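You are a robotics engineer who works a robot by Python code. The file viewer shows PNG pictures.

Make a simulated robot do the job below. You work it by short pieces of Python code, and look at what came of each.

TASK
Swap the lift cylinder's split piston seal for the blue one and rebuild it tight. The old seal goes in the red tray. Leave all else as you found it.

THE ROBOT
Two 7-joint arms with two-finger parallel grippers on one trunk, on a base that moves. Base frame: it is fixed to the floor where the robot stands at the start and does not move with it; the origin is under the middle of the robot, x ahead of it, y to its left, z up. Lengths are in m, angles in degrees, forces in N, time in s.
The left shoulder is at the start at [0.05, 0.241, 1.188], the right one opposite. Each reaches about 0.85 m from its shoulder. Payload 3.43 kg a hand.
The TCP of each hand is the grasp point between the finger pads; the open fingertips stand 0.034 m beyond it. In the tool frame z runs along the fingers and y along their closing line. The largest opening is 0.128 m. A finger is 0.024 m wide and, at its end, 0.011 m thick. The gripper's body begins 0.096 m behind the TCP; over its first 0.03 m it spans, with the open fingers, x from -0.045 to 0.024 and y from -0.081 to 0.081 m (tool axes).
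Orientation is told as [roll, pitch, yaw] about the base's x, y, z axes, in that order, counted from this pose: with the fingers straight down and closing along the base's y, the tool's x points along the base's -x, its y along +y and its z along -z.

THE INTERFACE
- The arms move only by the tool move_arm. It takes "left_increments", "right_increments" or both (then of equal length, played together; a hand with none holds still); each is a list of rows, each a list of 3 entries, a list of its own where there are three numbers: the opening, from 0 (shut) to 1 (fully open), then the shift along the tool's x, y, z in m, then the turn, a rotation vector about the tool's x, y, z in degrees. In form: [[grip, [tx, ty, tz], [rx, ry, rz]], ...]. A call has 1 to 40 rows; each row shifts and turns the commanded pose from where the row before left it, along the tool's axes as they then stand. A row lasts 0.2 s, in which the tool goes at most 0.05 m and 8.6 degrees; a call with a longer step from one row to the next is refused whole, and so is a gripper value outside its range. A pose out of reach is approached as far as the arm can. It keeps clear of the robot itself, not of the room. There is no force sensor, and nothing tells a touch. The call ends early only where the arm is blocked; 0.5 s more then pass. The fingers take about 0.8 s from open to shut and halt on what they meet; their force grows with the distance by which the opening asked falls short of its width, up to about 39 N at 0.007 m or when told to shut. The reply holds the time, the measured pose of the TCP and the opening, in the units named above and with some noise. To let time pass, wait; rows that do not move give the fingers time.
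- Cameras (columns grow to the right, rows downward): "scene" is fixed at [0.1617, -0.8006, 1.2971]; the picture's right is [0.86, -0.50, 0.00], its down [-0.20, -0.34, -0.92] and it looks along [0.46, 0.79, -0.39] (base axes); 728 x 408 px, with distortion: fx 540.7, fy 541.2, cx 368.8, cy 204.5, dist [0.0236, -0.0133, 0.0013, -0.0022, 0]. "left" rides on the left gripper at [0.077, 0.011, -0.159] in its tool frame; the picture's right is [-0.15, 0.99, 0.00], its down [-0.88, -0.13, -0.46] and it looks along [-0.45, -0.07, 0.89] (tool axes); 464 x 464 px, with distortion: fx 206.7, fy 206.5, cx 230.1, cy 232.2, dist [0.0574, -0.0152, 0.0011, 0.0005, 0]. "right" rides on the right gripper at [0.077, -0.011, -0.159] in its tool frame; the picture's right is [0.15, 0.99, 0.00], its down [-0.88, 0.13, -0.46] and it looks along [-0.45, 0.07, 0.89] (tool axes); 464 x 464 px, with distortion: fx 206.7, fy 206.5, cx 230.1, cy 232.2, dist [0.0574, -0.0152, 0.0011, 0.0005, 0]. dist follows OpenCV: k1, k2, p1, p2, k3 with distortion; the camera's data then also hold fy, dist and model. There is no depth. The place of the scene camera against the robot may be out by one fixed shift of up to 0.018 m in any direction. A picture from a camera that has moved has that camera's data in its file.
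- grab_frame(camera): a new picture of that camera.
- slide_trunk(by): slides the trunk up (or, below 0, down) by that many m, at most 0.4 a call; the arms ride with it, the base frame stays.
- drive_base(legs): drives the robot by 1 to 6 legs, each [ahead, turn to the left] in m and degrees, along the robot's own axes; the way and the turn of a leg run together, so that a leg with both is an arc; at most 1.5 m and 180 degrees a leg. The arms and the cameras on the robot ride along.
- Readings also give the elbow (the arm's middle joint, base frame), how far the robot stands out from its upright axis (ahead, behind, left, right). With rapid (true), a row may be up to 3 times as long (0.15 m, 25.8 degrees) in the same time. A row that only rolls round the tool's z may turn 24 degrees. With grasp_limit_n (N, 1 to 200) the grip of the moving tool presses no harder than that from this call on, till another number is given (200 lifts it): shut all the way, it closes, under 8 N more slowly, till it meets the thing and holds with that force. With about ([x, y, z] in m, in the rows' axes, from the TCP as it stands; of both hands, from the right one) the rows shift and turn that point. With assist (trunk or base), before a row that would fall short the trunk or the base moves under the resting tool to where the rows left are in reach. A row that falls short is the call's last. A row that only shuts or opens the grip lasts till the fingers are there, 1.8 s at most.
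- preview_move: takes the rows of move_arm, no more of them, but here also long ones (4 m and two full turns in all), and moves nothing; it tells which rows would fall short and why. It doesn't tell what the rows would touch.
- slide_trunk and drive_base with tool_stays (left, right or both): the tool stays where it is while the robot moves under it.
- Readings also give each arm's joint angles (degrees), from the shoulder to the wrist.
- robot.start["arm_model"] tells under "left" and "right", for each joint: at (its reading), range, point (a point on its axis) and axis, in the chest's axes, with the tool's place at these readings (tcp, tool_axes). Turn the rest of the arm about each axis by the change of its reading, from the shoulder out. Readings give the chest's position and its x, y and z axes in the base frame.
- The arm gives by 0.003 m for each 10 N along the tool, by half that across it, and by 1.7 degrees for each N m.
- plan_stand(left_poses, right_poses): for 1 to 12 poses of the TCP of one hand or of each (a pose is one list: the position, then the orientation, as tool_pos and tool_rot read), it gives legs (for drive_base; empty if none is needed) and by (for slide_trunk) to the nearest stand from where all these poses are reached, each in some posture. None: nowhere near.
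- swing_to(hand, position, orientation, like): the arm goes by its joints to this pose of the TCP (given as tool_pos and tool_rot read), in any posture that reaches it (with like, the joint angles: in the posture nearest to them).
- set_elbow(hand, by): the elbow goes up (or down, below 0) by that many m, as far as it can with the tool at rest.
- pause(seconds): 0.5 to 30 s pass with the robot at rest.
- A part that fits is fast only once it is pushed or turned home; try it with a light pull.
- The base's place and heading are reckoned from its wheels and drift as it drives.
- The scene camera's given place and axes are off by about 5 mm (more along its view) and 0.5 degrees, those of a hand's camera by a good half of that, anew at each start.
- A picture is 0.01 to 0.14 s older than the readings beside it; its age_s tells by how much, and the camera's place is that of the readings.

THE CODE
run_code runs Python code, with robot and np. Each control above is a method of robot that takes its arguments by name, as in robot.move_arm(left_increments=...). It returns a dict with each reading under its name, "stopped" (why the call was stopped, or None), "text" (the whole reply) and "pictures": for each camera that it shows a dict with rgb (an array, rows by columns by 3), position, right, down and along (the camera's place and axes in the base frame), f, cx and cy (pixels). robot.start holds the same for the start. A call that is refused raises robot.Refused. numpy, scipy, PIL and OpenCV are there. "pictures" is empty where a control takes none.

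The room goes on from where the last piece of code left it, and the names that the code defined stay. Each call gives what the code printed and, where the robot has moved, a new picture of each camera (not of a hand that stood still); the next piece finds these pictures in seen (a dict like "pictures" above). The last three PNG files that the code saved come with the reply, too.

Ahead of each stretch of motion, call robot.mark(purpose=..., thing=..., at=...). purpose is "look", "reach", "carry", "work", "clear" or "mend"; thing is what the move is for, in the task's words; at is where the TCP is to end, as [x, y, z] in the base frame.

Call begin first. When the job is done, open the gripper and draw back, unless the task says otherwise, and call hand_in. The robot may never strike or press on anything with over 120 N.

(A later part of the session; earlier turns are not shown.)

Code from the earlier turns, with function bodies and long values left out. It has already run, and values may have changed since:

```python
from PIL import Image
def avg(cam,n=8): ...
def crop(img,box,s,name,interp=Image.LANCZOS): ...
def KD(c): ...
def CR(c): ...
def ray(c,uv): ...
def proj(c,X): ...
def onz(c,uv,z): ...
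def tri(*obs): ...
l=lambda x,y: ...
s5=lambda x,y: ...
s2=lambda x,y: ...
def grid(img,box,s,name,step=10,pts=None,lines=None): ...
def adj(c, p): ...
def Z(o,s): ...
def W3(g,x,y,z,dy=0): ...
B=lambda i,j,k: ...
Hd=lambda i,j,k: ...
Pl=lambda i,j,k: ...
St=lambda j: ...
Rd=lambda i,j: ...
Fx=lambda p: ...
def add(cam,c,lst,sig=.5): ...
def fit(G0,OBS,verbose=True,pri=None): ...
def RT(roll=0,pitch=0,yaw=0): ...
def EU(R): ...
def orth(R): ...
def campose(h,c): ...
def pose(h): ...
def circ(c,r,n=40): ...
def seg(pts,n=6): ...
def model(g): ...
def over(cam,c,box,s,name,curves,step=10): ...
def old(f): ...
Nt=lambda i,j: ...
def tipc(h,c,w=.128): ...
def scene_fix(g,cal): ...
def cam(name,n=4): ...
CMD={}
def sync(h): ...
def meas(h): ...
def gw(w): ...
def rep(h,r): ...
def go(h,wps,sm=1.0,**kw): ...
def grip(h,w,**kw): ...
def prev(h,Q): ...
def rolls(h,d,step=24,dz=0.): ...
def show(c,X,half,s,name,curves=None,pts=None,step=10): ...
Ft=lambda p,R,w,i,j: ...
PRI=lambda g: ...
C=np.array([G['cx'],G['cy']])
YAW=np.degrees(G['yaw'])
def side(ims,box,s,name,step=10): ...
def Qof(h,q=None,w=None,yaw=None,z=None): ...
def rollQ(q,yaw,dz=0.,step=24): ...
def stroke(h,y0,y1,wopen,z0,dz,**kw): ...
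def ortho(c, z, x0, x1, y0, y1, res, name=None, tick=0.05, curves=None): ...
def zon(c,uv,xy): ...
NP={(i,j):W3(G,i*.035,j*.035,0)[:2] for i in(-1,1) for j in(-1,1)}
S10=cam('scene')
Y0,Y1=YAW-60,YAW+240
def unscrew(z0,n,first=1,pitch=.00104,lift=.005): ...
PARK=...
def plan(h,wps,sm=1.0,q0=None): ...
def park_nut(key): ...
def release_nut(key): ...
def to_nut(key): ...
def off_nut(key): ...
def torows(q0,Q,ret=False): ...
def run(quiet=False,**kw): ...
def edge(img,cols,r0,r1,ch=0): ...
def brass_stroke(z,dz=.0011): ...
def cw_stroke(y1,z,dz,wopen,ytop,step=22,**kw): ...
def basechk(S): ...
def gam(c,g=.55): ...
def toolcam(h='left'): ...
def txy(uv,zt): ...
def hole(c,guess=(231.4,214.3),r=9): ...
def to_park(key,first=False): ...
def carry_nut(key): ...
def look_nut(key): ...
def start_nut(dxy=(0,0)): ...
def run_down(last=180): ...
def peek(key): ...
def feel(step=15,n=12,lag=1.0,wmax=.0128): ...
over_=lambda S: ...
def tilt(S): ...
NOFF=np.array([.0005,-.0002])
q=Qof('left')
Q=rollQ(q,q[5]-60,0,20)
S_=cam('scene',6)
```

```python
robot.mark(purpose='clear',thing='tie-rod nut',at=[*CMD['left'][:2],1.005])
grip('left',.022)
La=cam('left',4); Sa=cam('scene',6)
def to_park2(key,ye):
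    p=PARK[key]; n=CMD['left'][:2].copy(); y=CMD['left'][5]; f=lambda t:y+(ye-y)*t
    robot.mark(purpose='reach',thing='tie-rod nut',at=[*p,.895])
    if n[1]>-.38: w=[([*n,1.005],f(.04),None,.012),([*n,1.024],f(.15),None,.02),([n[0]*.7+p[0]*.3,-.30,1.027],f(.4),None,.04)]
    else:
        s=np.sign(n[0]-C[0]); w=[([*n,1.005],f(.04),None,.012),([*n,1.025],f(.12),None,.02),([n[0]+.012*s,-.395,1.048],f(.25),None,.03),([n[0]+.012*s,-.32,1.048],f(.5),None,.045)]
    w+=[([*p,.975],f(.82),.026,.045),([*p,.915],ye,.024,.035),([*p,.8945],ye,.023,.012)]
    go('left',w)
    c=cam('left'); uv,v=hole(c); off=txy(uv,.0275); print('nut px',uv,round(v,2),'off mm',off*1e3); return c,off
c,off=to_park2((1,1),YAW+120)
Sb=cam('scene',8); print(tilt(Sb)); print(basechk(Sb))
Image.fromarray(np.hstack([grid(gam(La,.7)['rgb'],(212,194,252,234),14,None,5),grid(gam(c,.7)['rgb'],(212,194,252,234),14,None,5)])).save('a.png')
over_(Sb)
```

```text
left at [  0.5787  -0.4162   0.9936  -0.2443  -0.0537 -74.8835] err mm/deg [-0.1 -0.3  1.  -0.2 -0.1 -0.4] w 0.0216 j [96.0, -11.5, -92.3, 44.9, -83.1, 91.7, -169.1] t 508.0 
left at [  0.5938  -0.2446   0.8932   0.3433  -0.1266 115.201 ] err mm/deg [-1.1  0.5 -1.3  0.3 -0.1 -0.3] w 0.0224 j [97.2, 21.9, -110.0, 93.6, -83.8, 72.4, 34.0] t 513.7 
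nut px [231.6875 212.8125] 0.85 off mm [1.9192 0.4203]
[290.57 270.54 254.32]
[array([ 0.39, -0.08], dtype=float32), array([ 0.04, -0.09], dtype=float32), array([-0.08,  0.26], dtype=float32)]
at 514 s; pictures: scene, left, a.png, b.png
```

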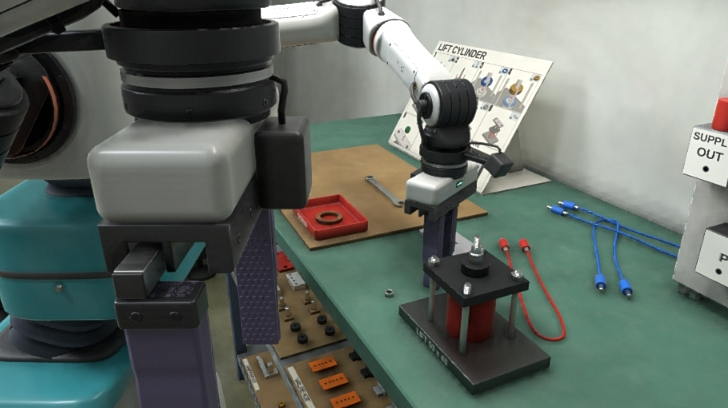

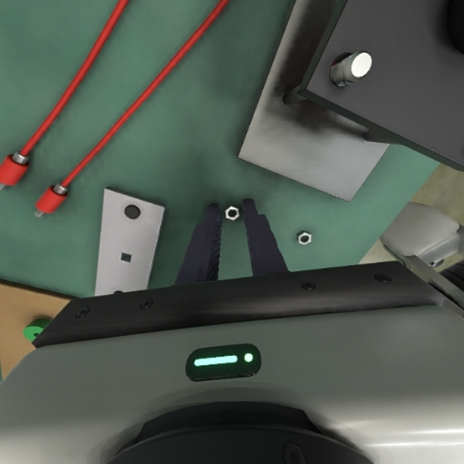

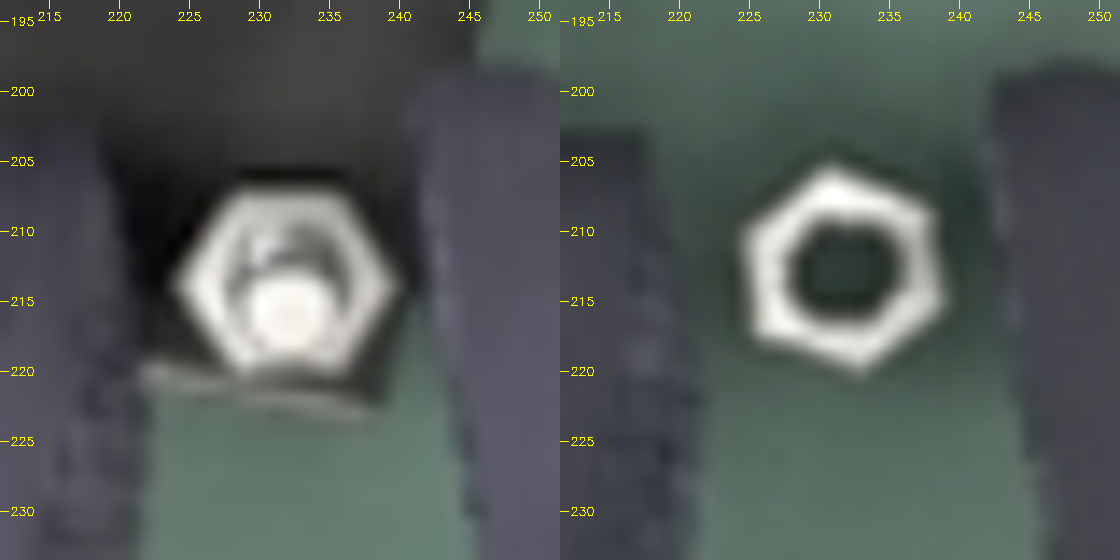

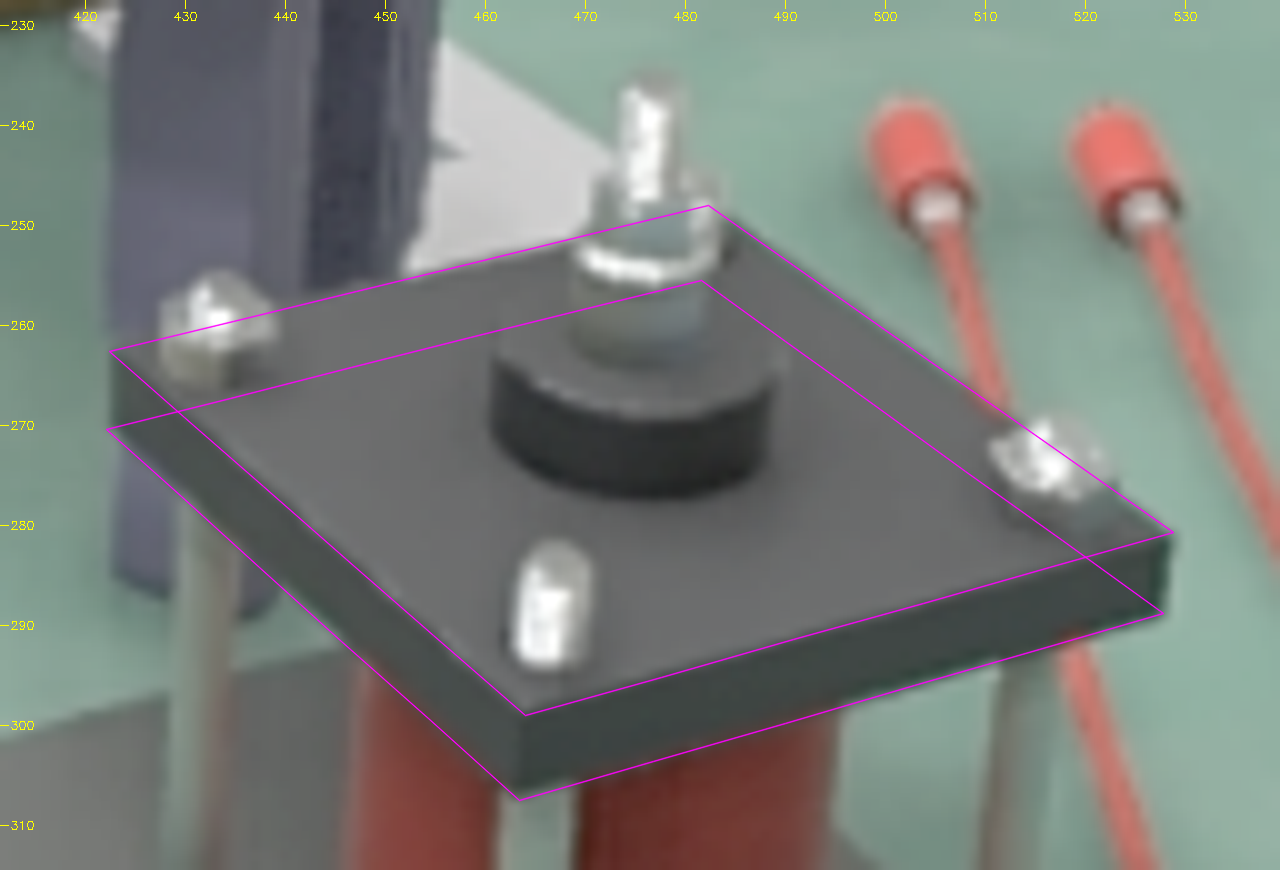

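```python
def carry_nut2(key,off):
    q=Qof('left'); q[:2]+=(RT(0,0,q[5])@[off[0],off[1]*.5,0])[:2]; q[6]=gw(.018)
    run(left=np.array([q]),quiet=True)
    w=grip('left',0); assert .0112<w<.0130,w
    c=cam('left'); uv,v=hole(c); off=txy(uv,.028); print('in hand',uv,off*1e3)
    n=NP[key]+NOFF-(RT(0,0,Y1)@[off[0]+.0003,0,0])[:2]; p=CMD['left'][:2].copy(); y=CMD['left'][5]
    robot.mark(purpose='carry',thing='tie-rod nut',at=[*n,.997])
    f=lambda t:y+(Y1-y)*t
    w=[([*p,.915],f(.03),None,.018),([p[0],p[1]-.01,.985],f(.28),None,.04)]
    if key[1]>0: w+=[([n[0]+.01*key[0],-.305,1.026],f(.62),None,.04),([*n,1.022],f(.92),None,.025)]
    else: w+=[([n[0]+.012*key[0],-.31,1.048],f(.52),None,.04),([n[0]+.012*key[0],-.395,1.048],f(.78),None,.04),([*n,1.024],f(.94),None,.025)]
    w+=[([*n,1.012],Y1,None,.01),([*n,1.0055],Y1,None,.005)]
    go('left',w,sm=.9)
carry_nut2((1,1),off*.85)
Lx,Sx=look_nut((1,1))
```

```text
left at [  0.5953  -0.2456   0.8944   0.2871  -0.3412 115.1107] err mm/deg [-0.1  1.  -0.1  0.3 -0.3 -0.4] w 0.012 j [97.1, 21.7, -110.0, 93.2, -83.7, 72.5, 33.8] t 514.7 
in hand [231.6875 214.3125] [0.1482 0.1616]
left at [  0.5844  -0.3464   1.0045  -0.1862  -0.1316 235.1196] err mm/deg [ 0.5 -0.4 -1.  -0.2 -0.1 -0.4] w 0.012 j [111.0, 2.2, -112.3, 70.3, -62.3, 78.6, 145.4] t 518.7
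at 519 s; pictures: scene, left, a.png
```

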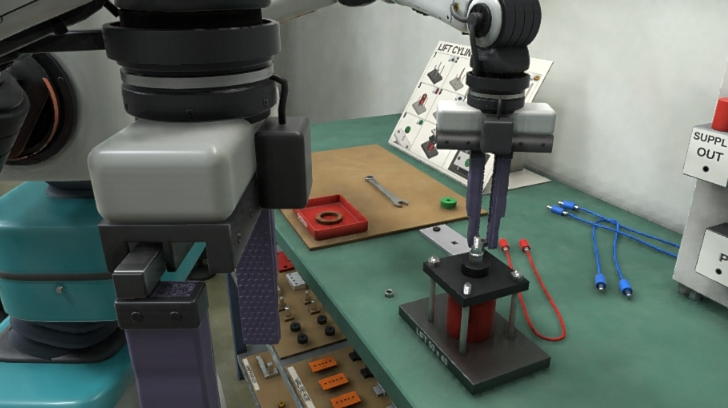

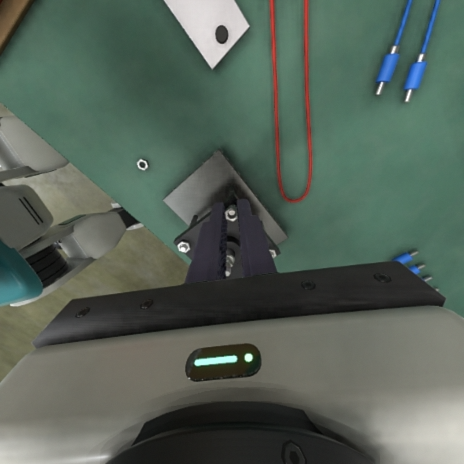

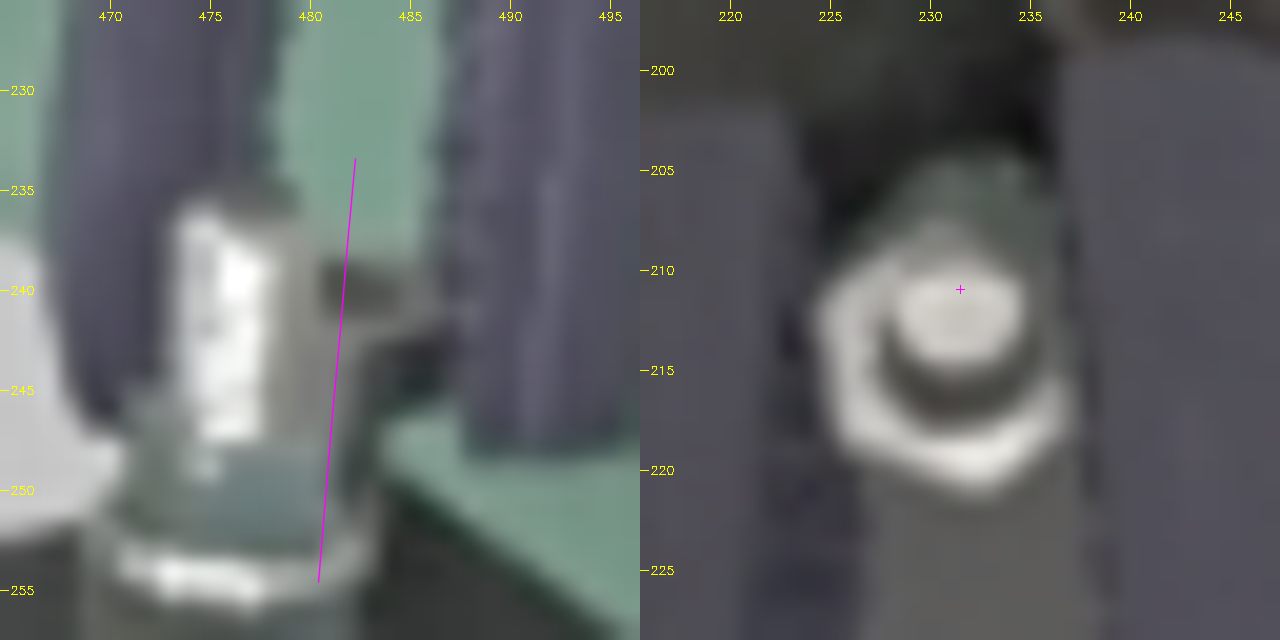

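```python
print(start_nut(np.array([.0001,.0002])))
print(tilt(cam('scene',6)))
```

```text
left at [  0.585   -0.3454   0.9992  -0.0866  -0.1607 235.1592] err mm/deg [ 1.   0.4  3.7 -0.1 -0.2 -0.3] w 0.012 j [110.5, 2.2, -112.6, 70.5, -62.7, 77.9, 145.5] t 519.9 
left at [  0.5844  -0.3446   0.997   -0.3424   0.0484 -64.3665] err mm/deg [ 0.4  1.2  2.5 -0.3  0.   0.1] w 0.012 j [96.8, 5.2, -91.8, 70.5, -82.8, 91.1, -149.7] t 523.0 
True
[290.66 271.62 252.52]
at 527 s; pictures: scene, left, a.png
```

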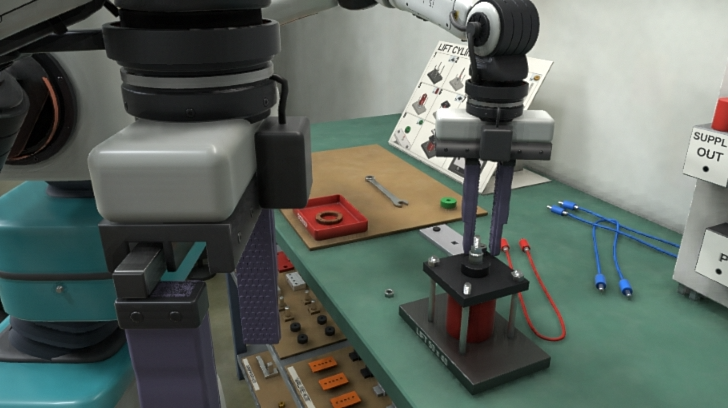

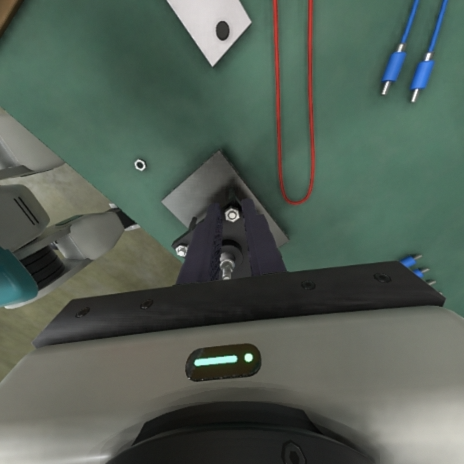

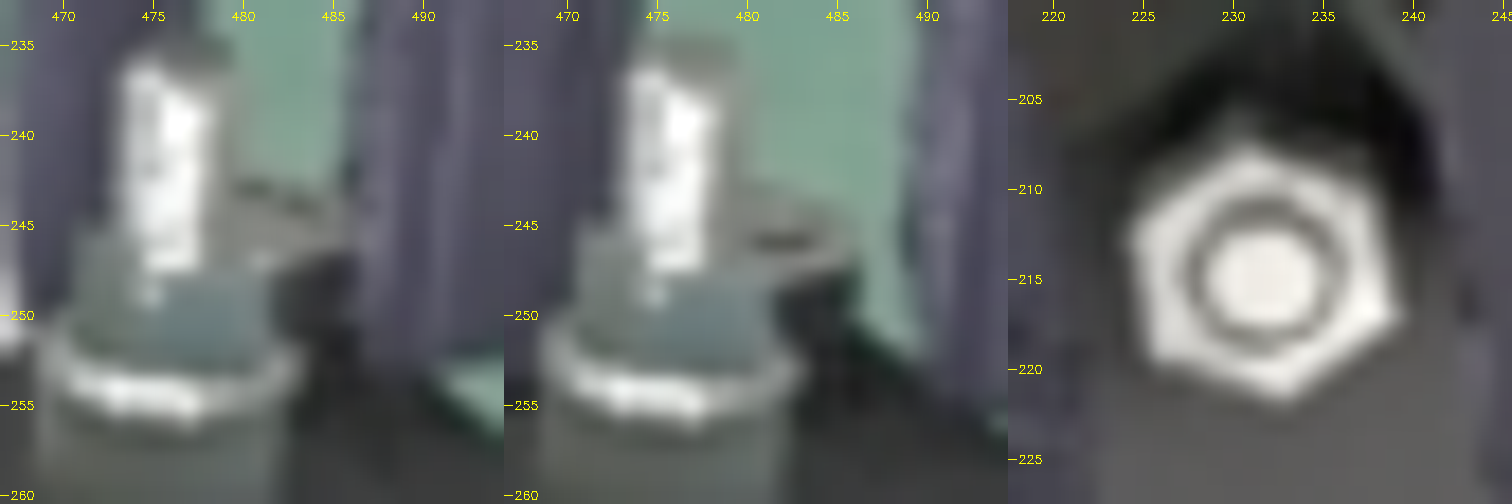

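```python
Sn=cam('scene',12)
print(tilt(S10),tilt(Sb),tilt(Sn))
for S_ in (S10,Sb,Sn):
    print([np.round(edge(S_,range(a,a+5),*b,1).mean(),2) for a,b in ((521,(284,294)),(503,(290,299)),(496,(292,301)),(455,(296,308)),(440,(281,292)),(423,(267,277)))])
box=(495,258,535,298)
Image.fromarray(np.hstack([grid(gam(s,.6)['rgb'],box,12,None,5) for s in (S10,Sb,Sn)])).save('a.png')
box=(415,245,455,285)
Image.fromarray(np.hstack([grid(gam(s,.6)['rgb'],box,12,None,5) for s in (S10,Sb,Sn)])).save('b.png')
```

```text
[290.31 272.06 254.65] [290.57 270.54 254.32] [290.64 271.67 252.5 ]
[np.float64(290.31), np.float64(295.51), np.float64(297.65), np.float64(301.77), np.float64(288.25), np.float64(272.91)]
[np.float64(290.57), np.float64(295.65), np.float64(297.7), np.float64(301.74), np.float64(288.69), np.float64(271.82)]
[np.float64(290.64), np.float64(295.71), np.float64(297.82), np.float64(301.6), np.float64(288.23), np.float64(272.48)]
at 527 s; pictures: a.png, b.png
```

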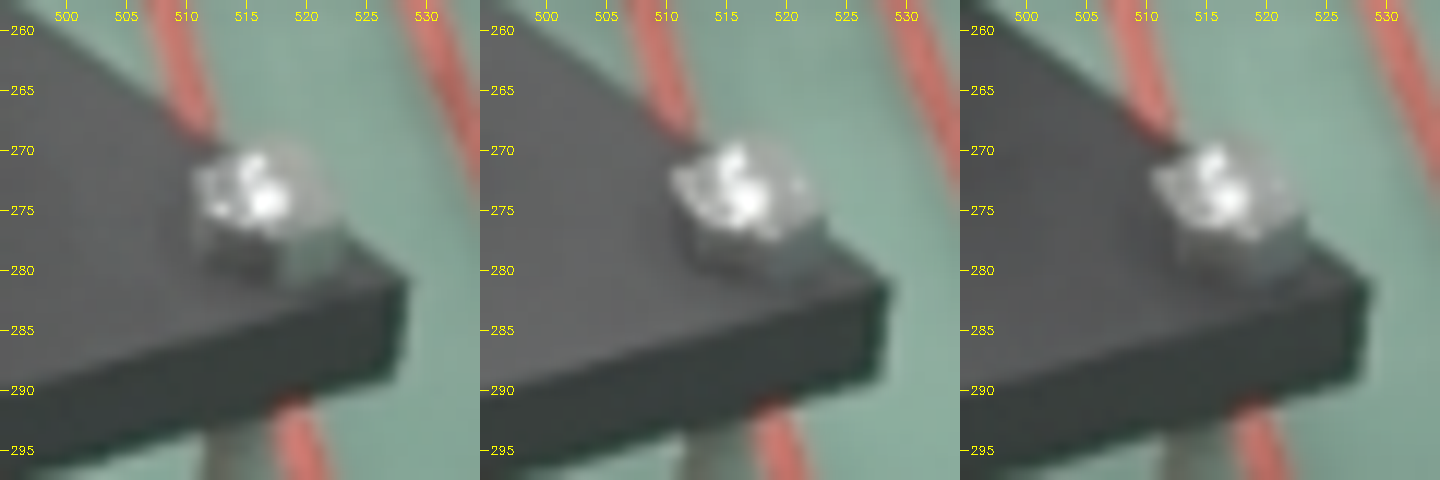

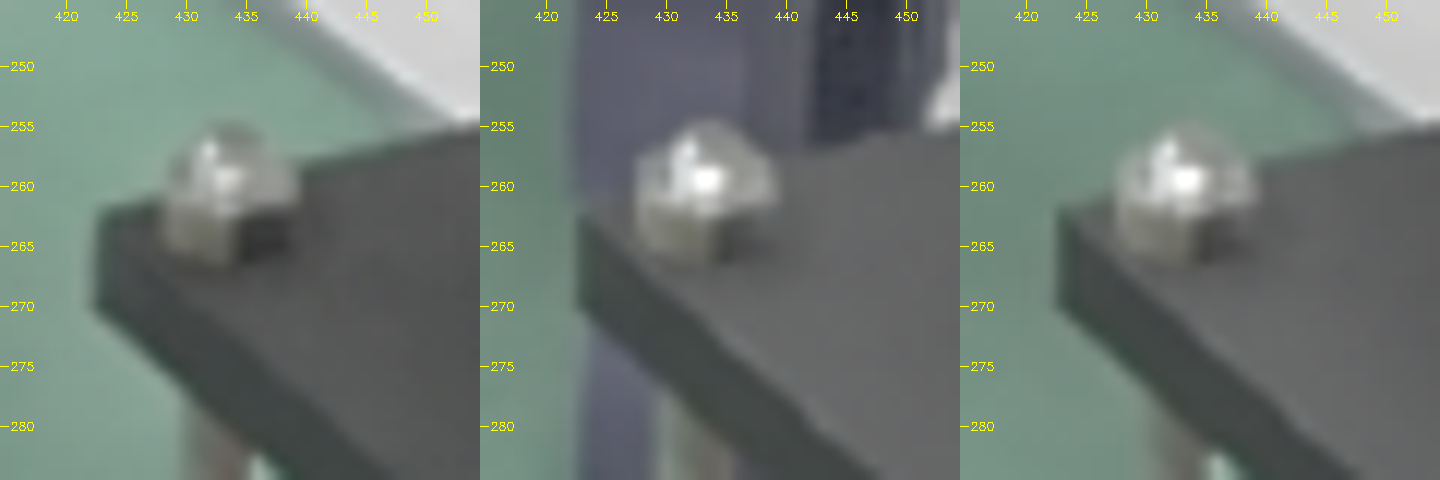

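```python
robot.mark(purpose='work',thing='tie-rod nut',at=[*CMD['left'][:2],.9925])
run_down(240)
print(tilt(cam('scene',6)))
print(feel(13,3,1.0,.0123))
S_=cam('scene',10); print(tilt(S_)); peek((1,1))
def edges6(S_): return np.array([np.round(edge(S_,range(a,a+5),*b,1).mean(),2) for a,b in ((521,(284,294)),(503,(290,299)),(496,(292,301)),(455,(296,308)),(440,(281,292)),(423,(267,277)))])
print(edges6(S_)-edges6(S10))
```

```text
left at [  0.5838  -0.3456   0.9935  -0.4287   0.2258 -64.9136] err mm/deg [-0.2  0.2 -1.7 -0.4  0.2 -0.4] w 0.0119 j [96.6, 5.1, -91.8, 70.4, -82.9, 91.1, -150.4] t 530.5 
left at [  0.5853  -0.3468   0.9938  -0.2441   0.1459 -64.6678] err mm/deg [ 1.3 -1.  -0.4 -0.2  0.1 -0.2] w 0.0119 j [96.5, 5.1, -91.8, 70.6, -83.2, 91.0, -150.0] t 537.7 
left at [  0.5854  -0.3447   0.9946  -0.171    0.0958 -64.7136] err mm/deg [ 1.4  1.2  1.4 -0.2  0.1 -0.2] w 0.0119 j [96.4, 5.2, -91.7, 70.9, -83.5, 91.1, -149.7] t 545.2 
left at [ 0.5852 -0.345   0.993  -0.0481  0.1168 -4.5415] err mm/deg [ 1.2  0.8  0.6 -0.   0.1 -0. ] w 0.0119 j [97.9, 5.2, -93.8, 70.9, -81.4, 89.6, -89.8] t 551.4 
[290.72 271.6  253.99]
yaw -17.5 lag 0.41 w 0.0119 t 552.1
yaw -30.5 lag 0.36 w 0.0119 t 552.8
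yaw -43.5 lag 0.48 w 0.0123 t 553.5
False
[290.65 271.56 255.2 ]
[ 0.34  0.22  0.06 -0.41 -0.24 -0.51]
at 553 s; pictures: scene, left, a.png
```

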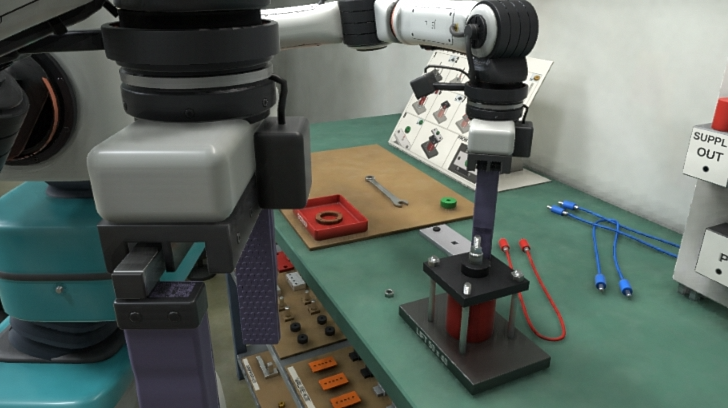

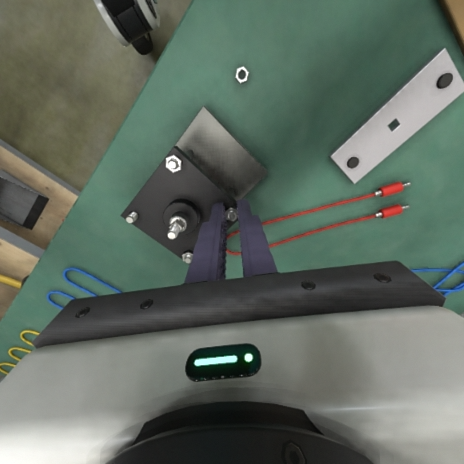

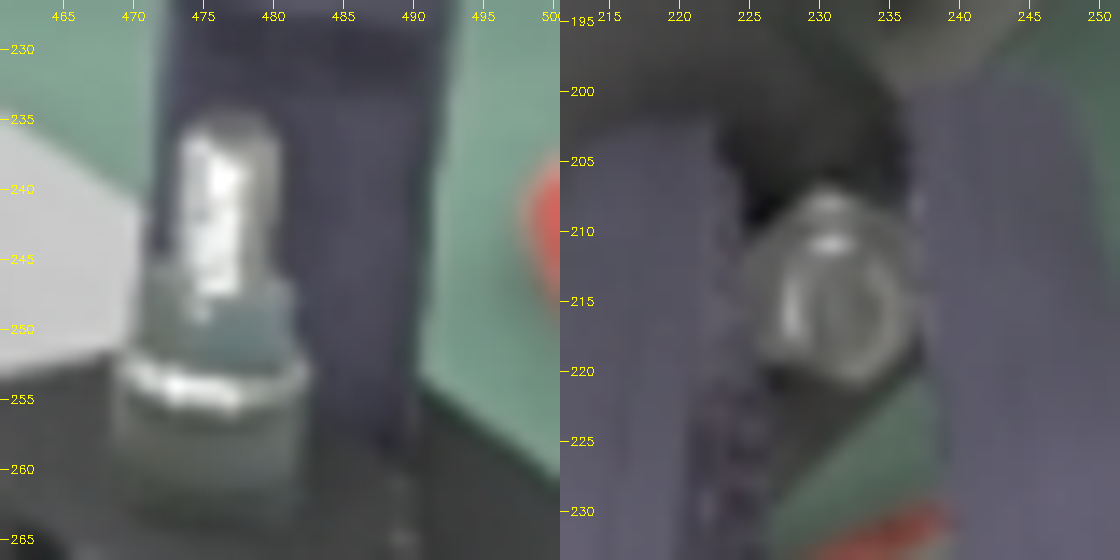

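```python
t=feel(14,2,1.2,.0129); print(t)
S_=cam('scene',10); print(edges6(S_)-edges6(S10)); peek((1,1))
```

```text
yaw -57.5 lag 0.35 w 0.0126 t 554.3
yaw -71.5 lag 0.12 w 0.0133 t 555.1
True
[ 0.27  0.15  0.07 -0.16 -0.21 -0.51]
at 555 s; pictures: scene, left, a.png
```

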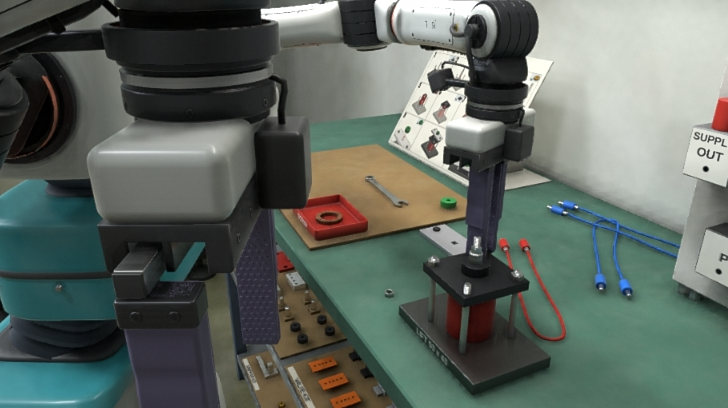

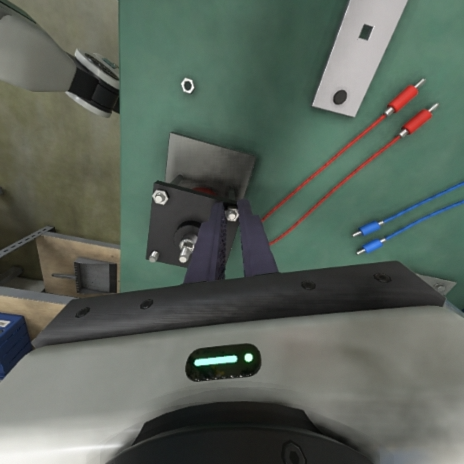

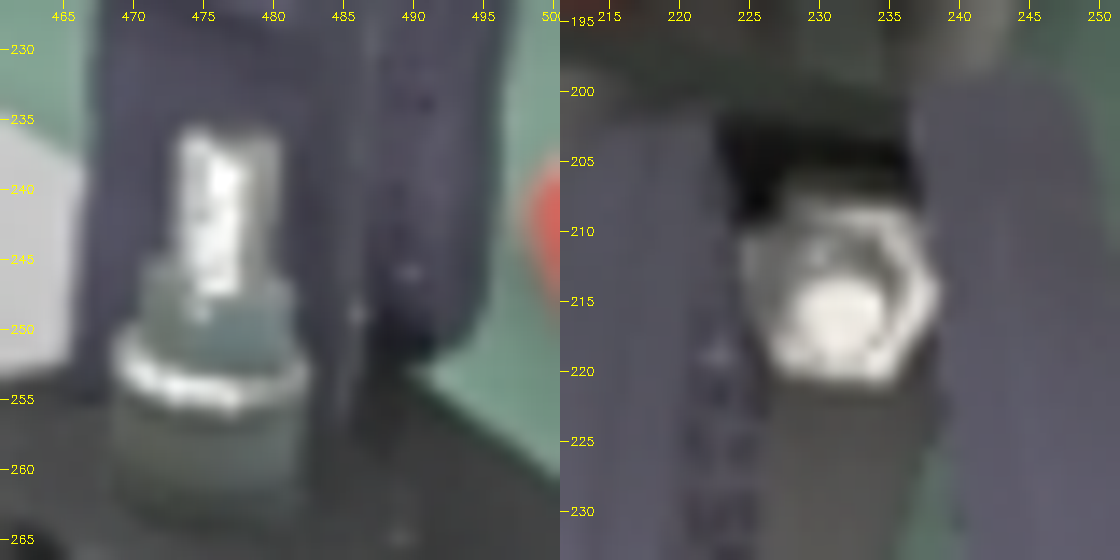

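```python
robot.mark(purpose='clear',thing='tie-rod nut',at=[*CMD['left'][:2],1.005])
grip('left',.022)
Lb3=cam('left',4)
c,off=to_park2((-1,-1),YAW+60)
Sb=cam('scene',8); print(edges6(Sb)-edges6(S10)); print(basechk(Sb))
Image.fromarray(np.hstack([grid(gam(Lb3,.7)['rgb'],(212,194,252,234),14,None,5),grid(gam(c,.7)['rgb'],(212,194,252,234),14,None,5)])).save('a.png')
```

```text
left at [  0.5848  -0.3447   0.9932  -0.205    0.1066 -71.752 ] err mm/deg [ 0.8  1.2  0.8 -0.2  0.1 -0.2] w 0.0224 j [96.5, 5.1, -92.0, 70.8, -83.2, 90.8, -156.8] t 555.8 
left at [ 0.5156 -0.2372  0.8944  0.408   0.1827 55.5061] err mm/deg [ 0.6  2.8 -0.1  0.4  0.2  0. ] w 0.0234 j [94.0, 20.5, -105.4, 106.5, -90.0, 75.4, -9.6] t 559.9 
nut px [231.6875 212.9375] 0.87 off mm [1.7891 0.401 ]
[ 0.28  0.12 -0.02  0.02 -0.21 -0.66]
[array([ 0.46, -0.08], dtype=float32), array([ 0.06, -0.07], dtype=float32), array([0.33, 0.75], dtype=float32)]
at 560 s; pictures: scene, left, a.png
```

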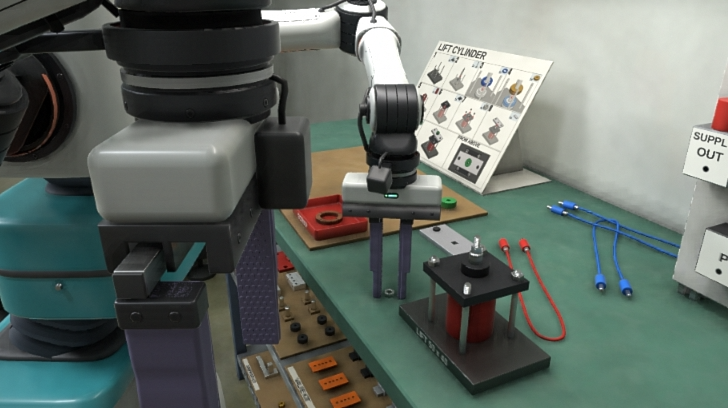

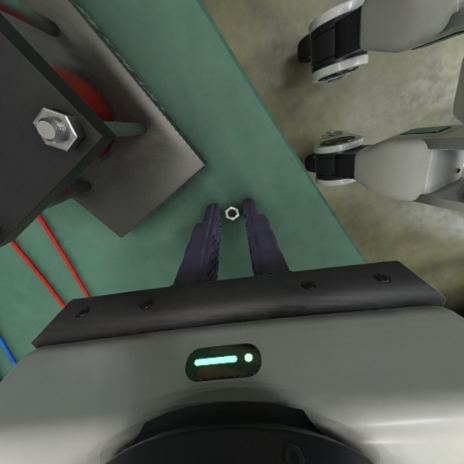

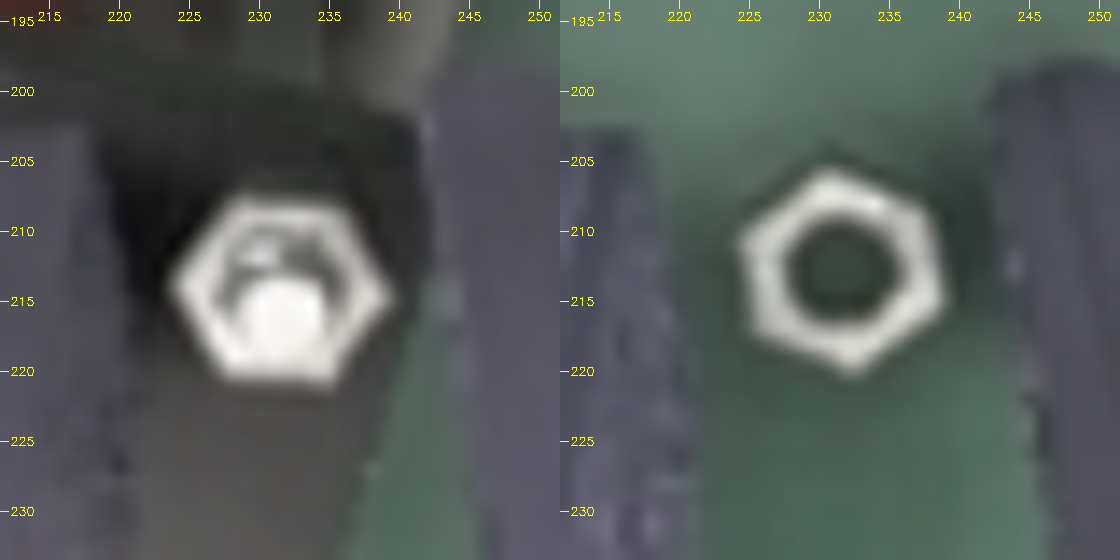

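```python
Lside=cam('left',10)
grid(gam(Lside,.7)['rgb'],(15,90,115,170),10,'b.png',10)
Scard=cam('scene',16)
Image.fromarray(Scard['rgb'][35:200,385:560]).resize((1050,990),Image.BICUBIC).save('c.png')
carry_nut2((-1,-1),off*.9)
Lx,Sx=look_nut((-1,-1))
```

```text
left at [ 0.5132 -0.2402  0.8937  0.3     0.1754 55.5649] err mm/deg [-0.7  1.  -0.8  0.3  0.2  0.1] w 0.012 j [93.9, 20.1, -105.3, 106.2, -90.0, 75.4, -9.5] t 561.3 
in hand [231.5625 215.0625] [-0.623  -0.0777]
left at [  0.5094  -0.4086   1.0059  -0.2744  -0.2231 235.5051] err mm/deg [ 0.3  1.1  0.4 -0.3 -0.2  0. ] w 0.012 j [109.4, -11.7, -108.9, 61.0, -61.6, 80.4, 151.9] t 566.6
at 567 s; pictures: scene, left, b.png, c.png, a.png
```

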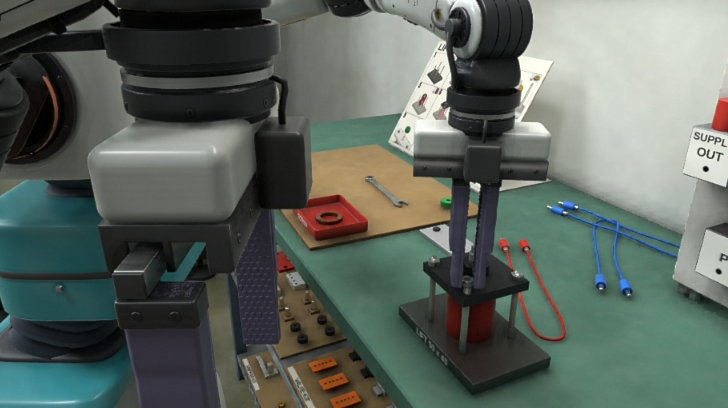

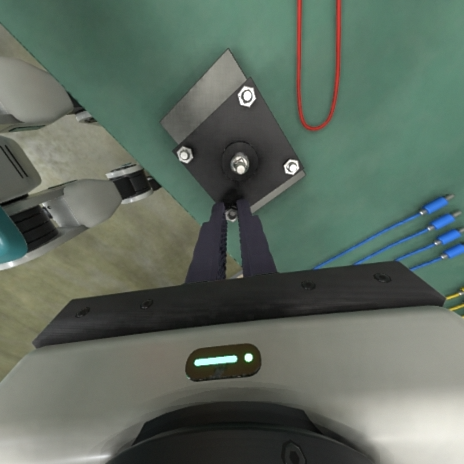

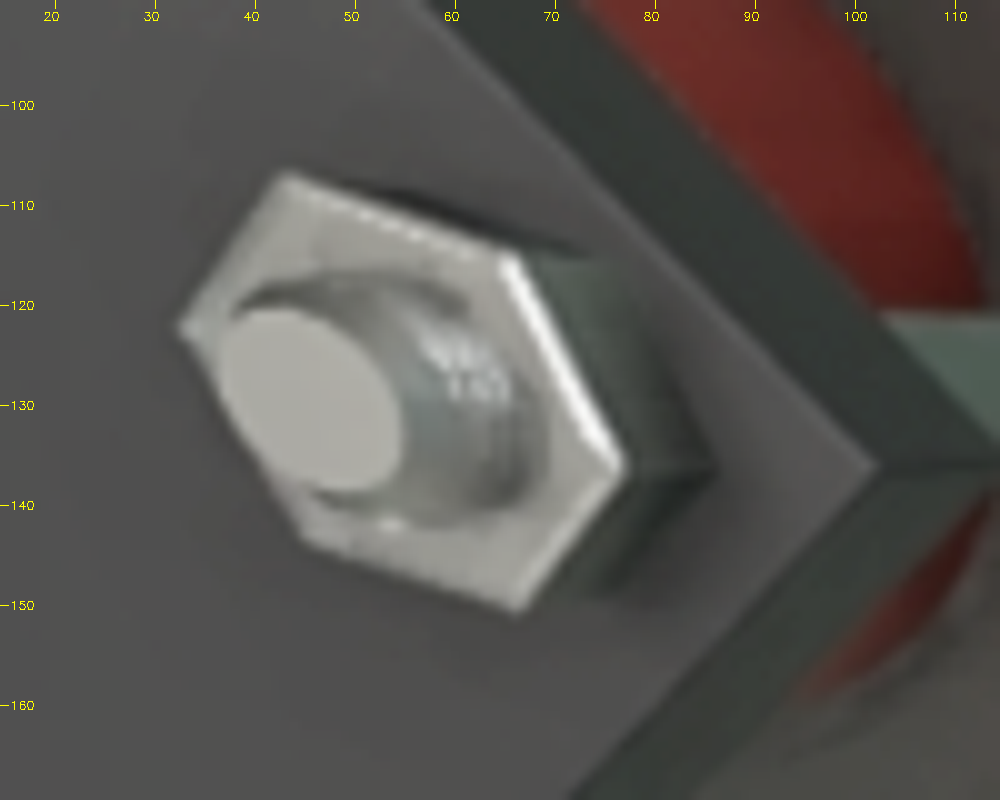

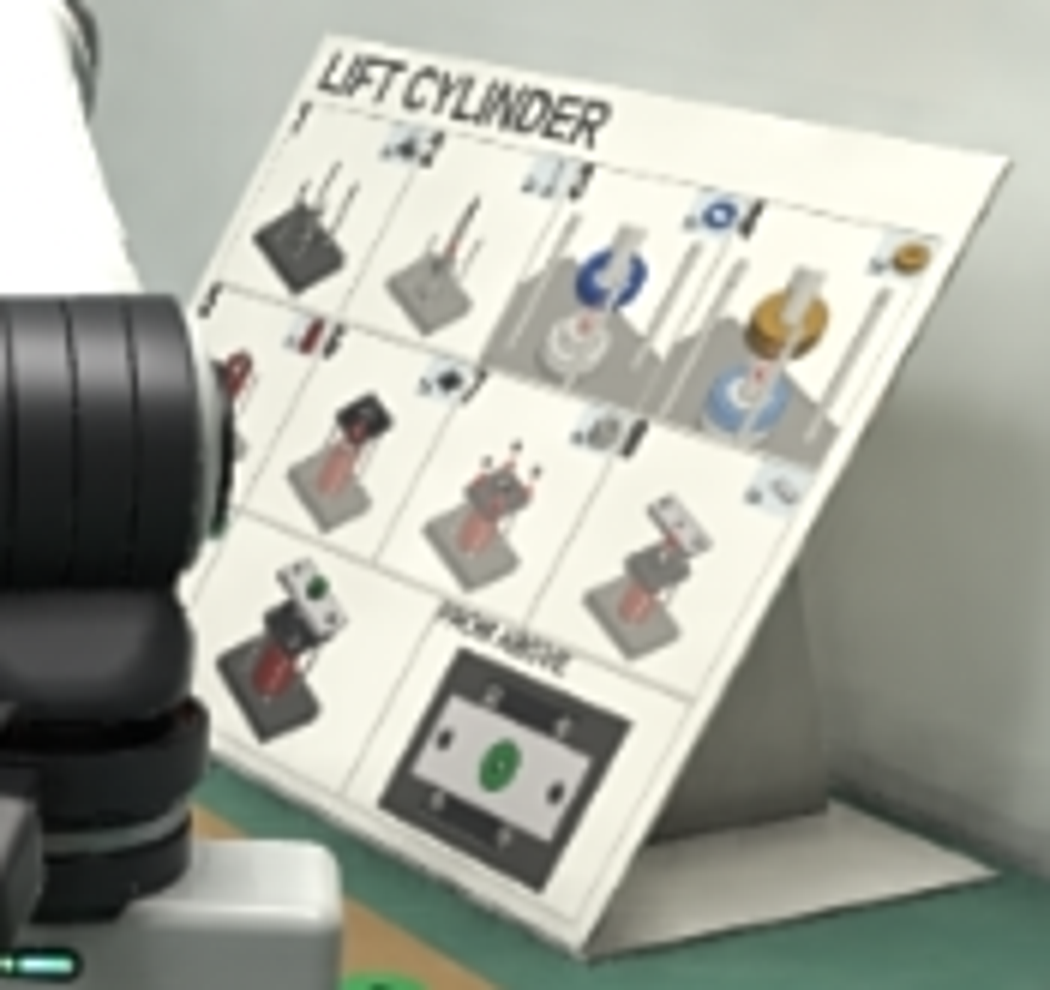

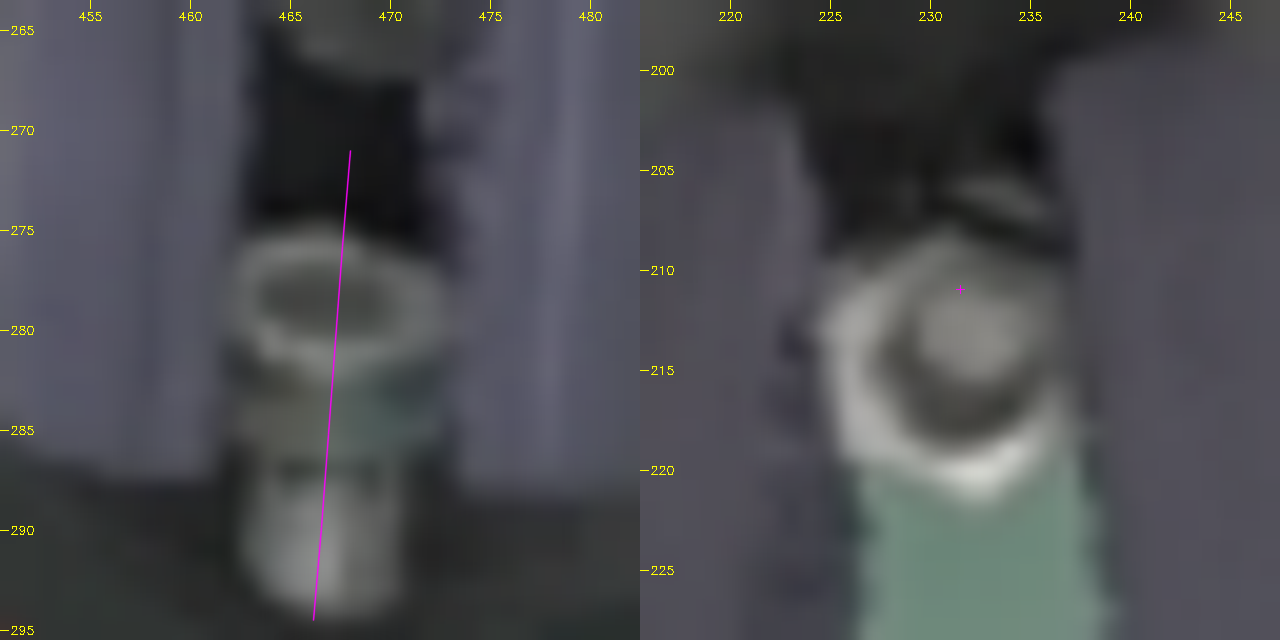

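```python
print(start_nut(np.array([.0,-.0008])))
```

```text
left at [  0.5091  -0.4096   0.9976  -0.226   -0.1345 235.3969] err mm/deg [-0.   0.9  2.1 -0.2 -0.1 -0.1] w 0.012 j [108.7, -12.0, -109.4, 60.6, -62.0, 80.0, 151.7] t 567.7 
left at [  0.5095  -0.4092   0.9973  -0.1568   0.1484 -64.522 ] err mm/deg [ 0.3  1.3  2.8 -0.2  0.1 -0. ] w 0.012 j [96.8, -9.9, -90.9, 60.9, -82.8, 91.5, -144.4] t 570.7 
True
at 575 s; pictures: scene, left, a.png
```

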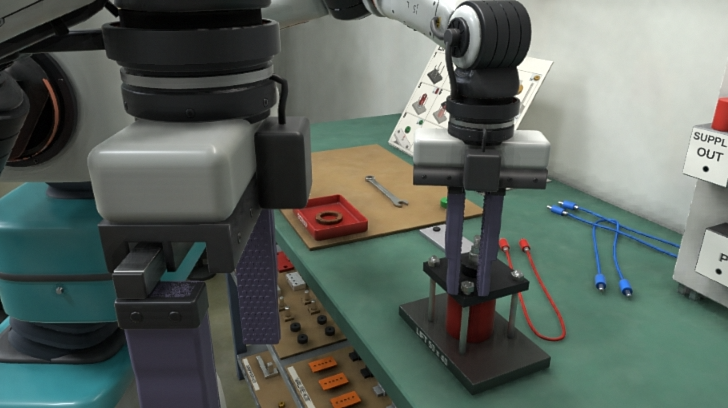

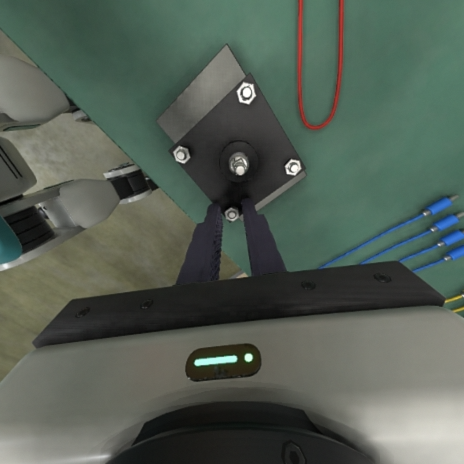

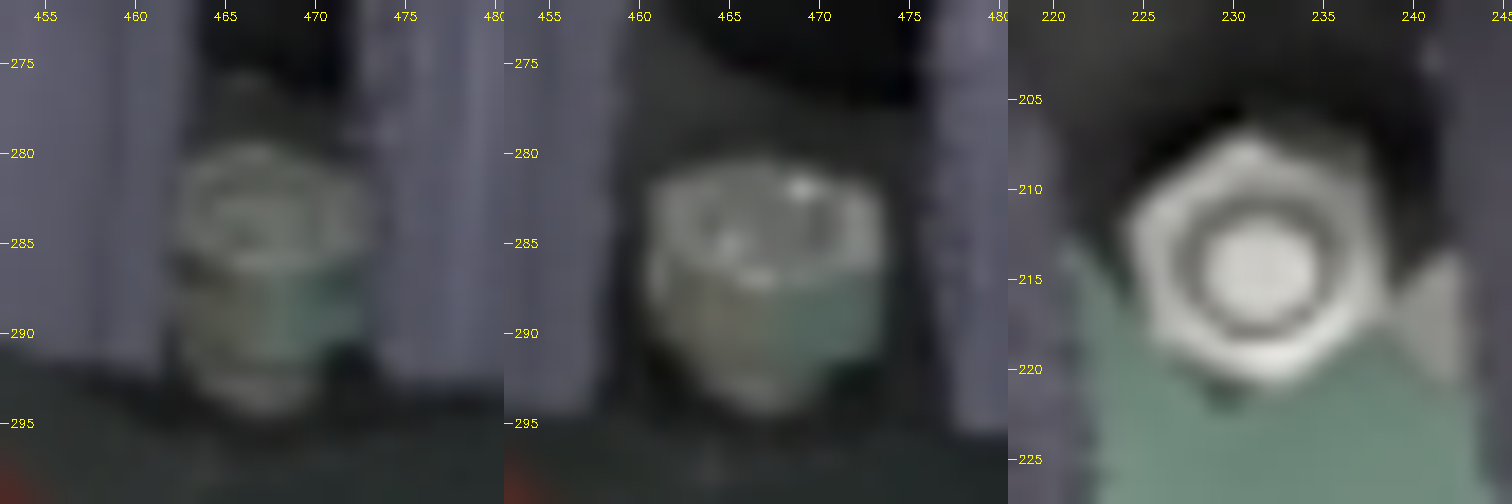

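```python
robot.mark(purpose='work',thing='tie-rod nut',at=[*CMD['left'][:2],.9925])
run_down(240)
print(feel(17.5,4,1.2,.0130))
S_=cam('scene',10); print(edges6(S_)-edges6(S10)); peek((-1,-1))
```

```text
left at [  0.5104  -0.4106   0.9954  -0.2053   0.0252 -64.7495] err mm/deg [ 1.2 -0.1  0.2 -0.2  0.  -0.2] w 0.0121 j [96.8, -9.9, -90.9, 60.9, -82.9, 91.4, -144.7] t 578.3 
left at [  0.5095  -0.4104   0.9949  -0.2725   0.2398 -64.9997] err mm/deg [ 0.4  0.1  0.7 -0.3  0.2 -0.5] w 0.0121 j [96.6, -10.0, -91.4, 60.7, -82.7, 91.0, -145.0] t 585.6 
left at [  0.5095  -0.4111   0.9934  -0.28     0.1239 -64.7654] err mm/deg [ 0.3 -0.6  0.2 -0.3  0.1 -0.3] w 0.0121 j [96.5, -10.0, -90.9, 60.7, -83.1, 91.4, -144.7] t 592.7 
left at [ 0.5086 -0.4099  0.9935 -0.0304  0.0454 -4.3838] err mm/deg [-0.5  0.7  1.1 -0.   0.   0.1] w 0.0121 j [97.7, -10.0, -93.0, 60.9, -81.2, 89.9, -84.3] t 598.9 
yaw -22.0 lag -0.01 w 0.0122 t 599.6
yaw -39.5 lag 0.42 w 0.0126 t 600.3
yaw -57.0 lag -0.12 w 0.0135 t 601.1
True
[ 0.33  0.24  0.08 -3.44 -0.38 -0.61]
at 601 s; pictures: scene, left, a.png
```

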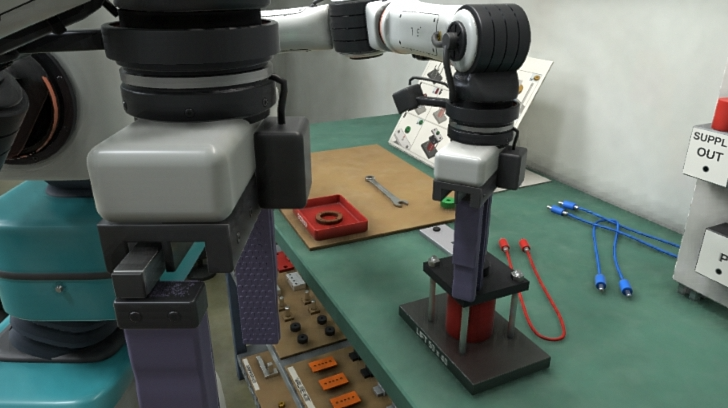

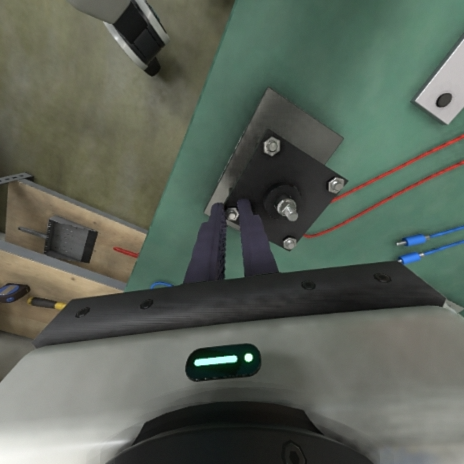

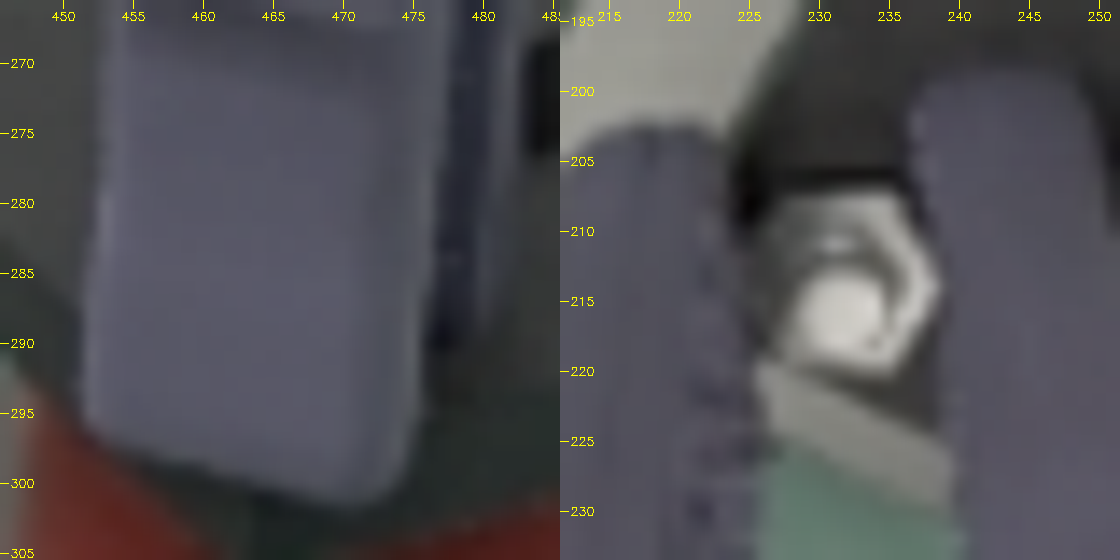

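```python
robot.mark(purpose='clear',thing='tie-rod nut',at=[*CMD['left'][:2],1.005])
grip('left',.022)
Lb4=cam('left',4)
n0=CMD['left'][:2].copy(); nA=NP[(-1,1)]+np.array([.0007,-.0005]); y=CMD['left'][5]
robot.mark(purpose='reach',thing='tie-rod nut',at=[*nA,.9925])
go('left',[([*n0,1.008],y+8,None,.012),([n0[0]-.003,n0[1]+.01,1.018],y+22,None,.02),([nA[0]-.003,nA[1]-.008,1.018],YAW-3,None,.03),([*nA,1.008],YAW,None,.012),([*nA,.9925],YAW,.021,.008)],sm=.8)
c=cam('left',4); S_=cam('scene',10); print(edges6(S_)-edges6(S10))
Image.fromarray(np.hstack([grid(gam(Lb4,.7)['rgb'],(212,194,252,234),14,None,5),grid(gam(c,.7)['rgb'],(212,194,252,234),14,None,5)])).save('a.png')
```

```text
left at [  0.508   -0.4096   0.9926  -0.0016  -0.0004 -57.3322] err mm/deg [-1.2  0.9  0.2 -0.  -0.  -0.3] w 0.0215 j [96.6, -9.9, -91.4, 61.0, -83.1, 91.0, -137.0] t 602.1 
left at [ 0.5149 -0.3403  0.9937 -0.147   0.1872 -4.6149] err mm/deg [ 0.4  0.1  1.2 -0.1  0.2 -0.1] w 0.0216 j [99.2, 4.4, -93.9, 83.0, -80.3, 87.8, -77.2] t 604.7 
[ 0.35  0.26  0.08 -0.02 -0.3  -0.55]
at 605 s; pictures: scene, left, a.png
```

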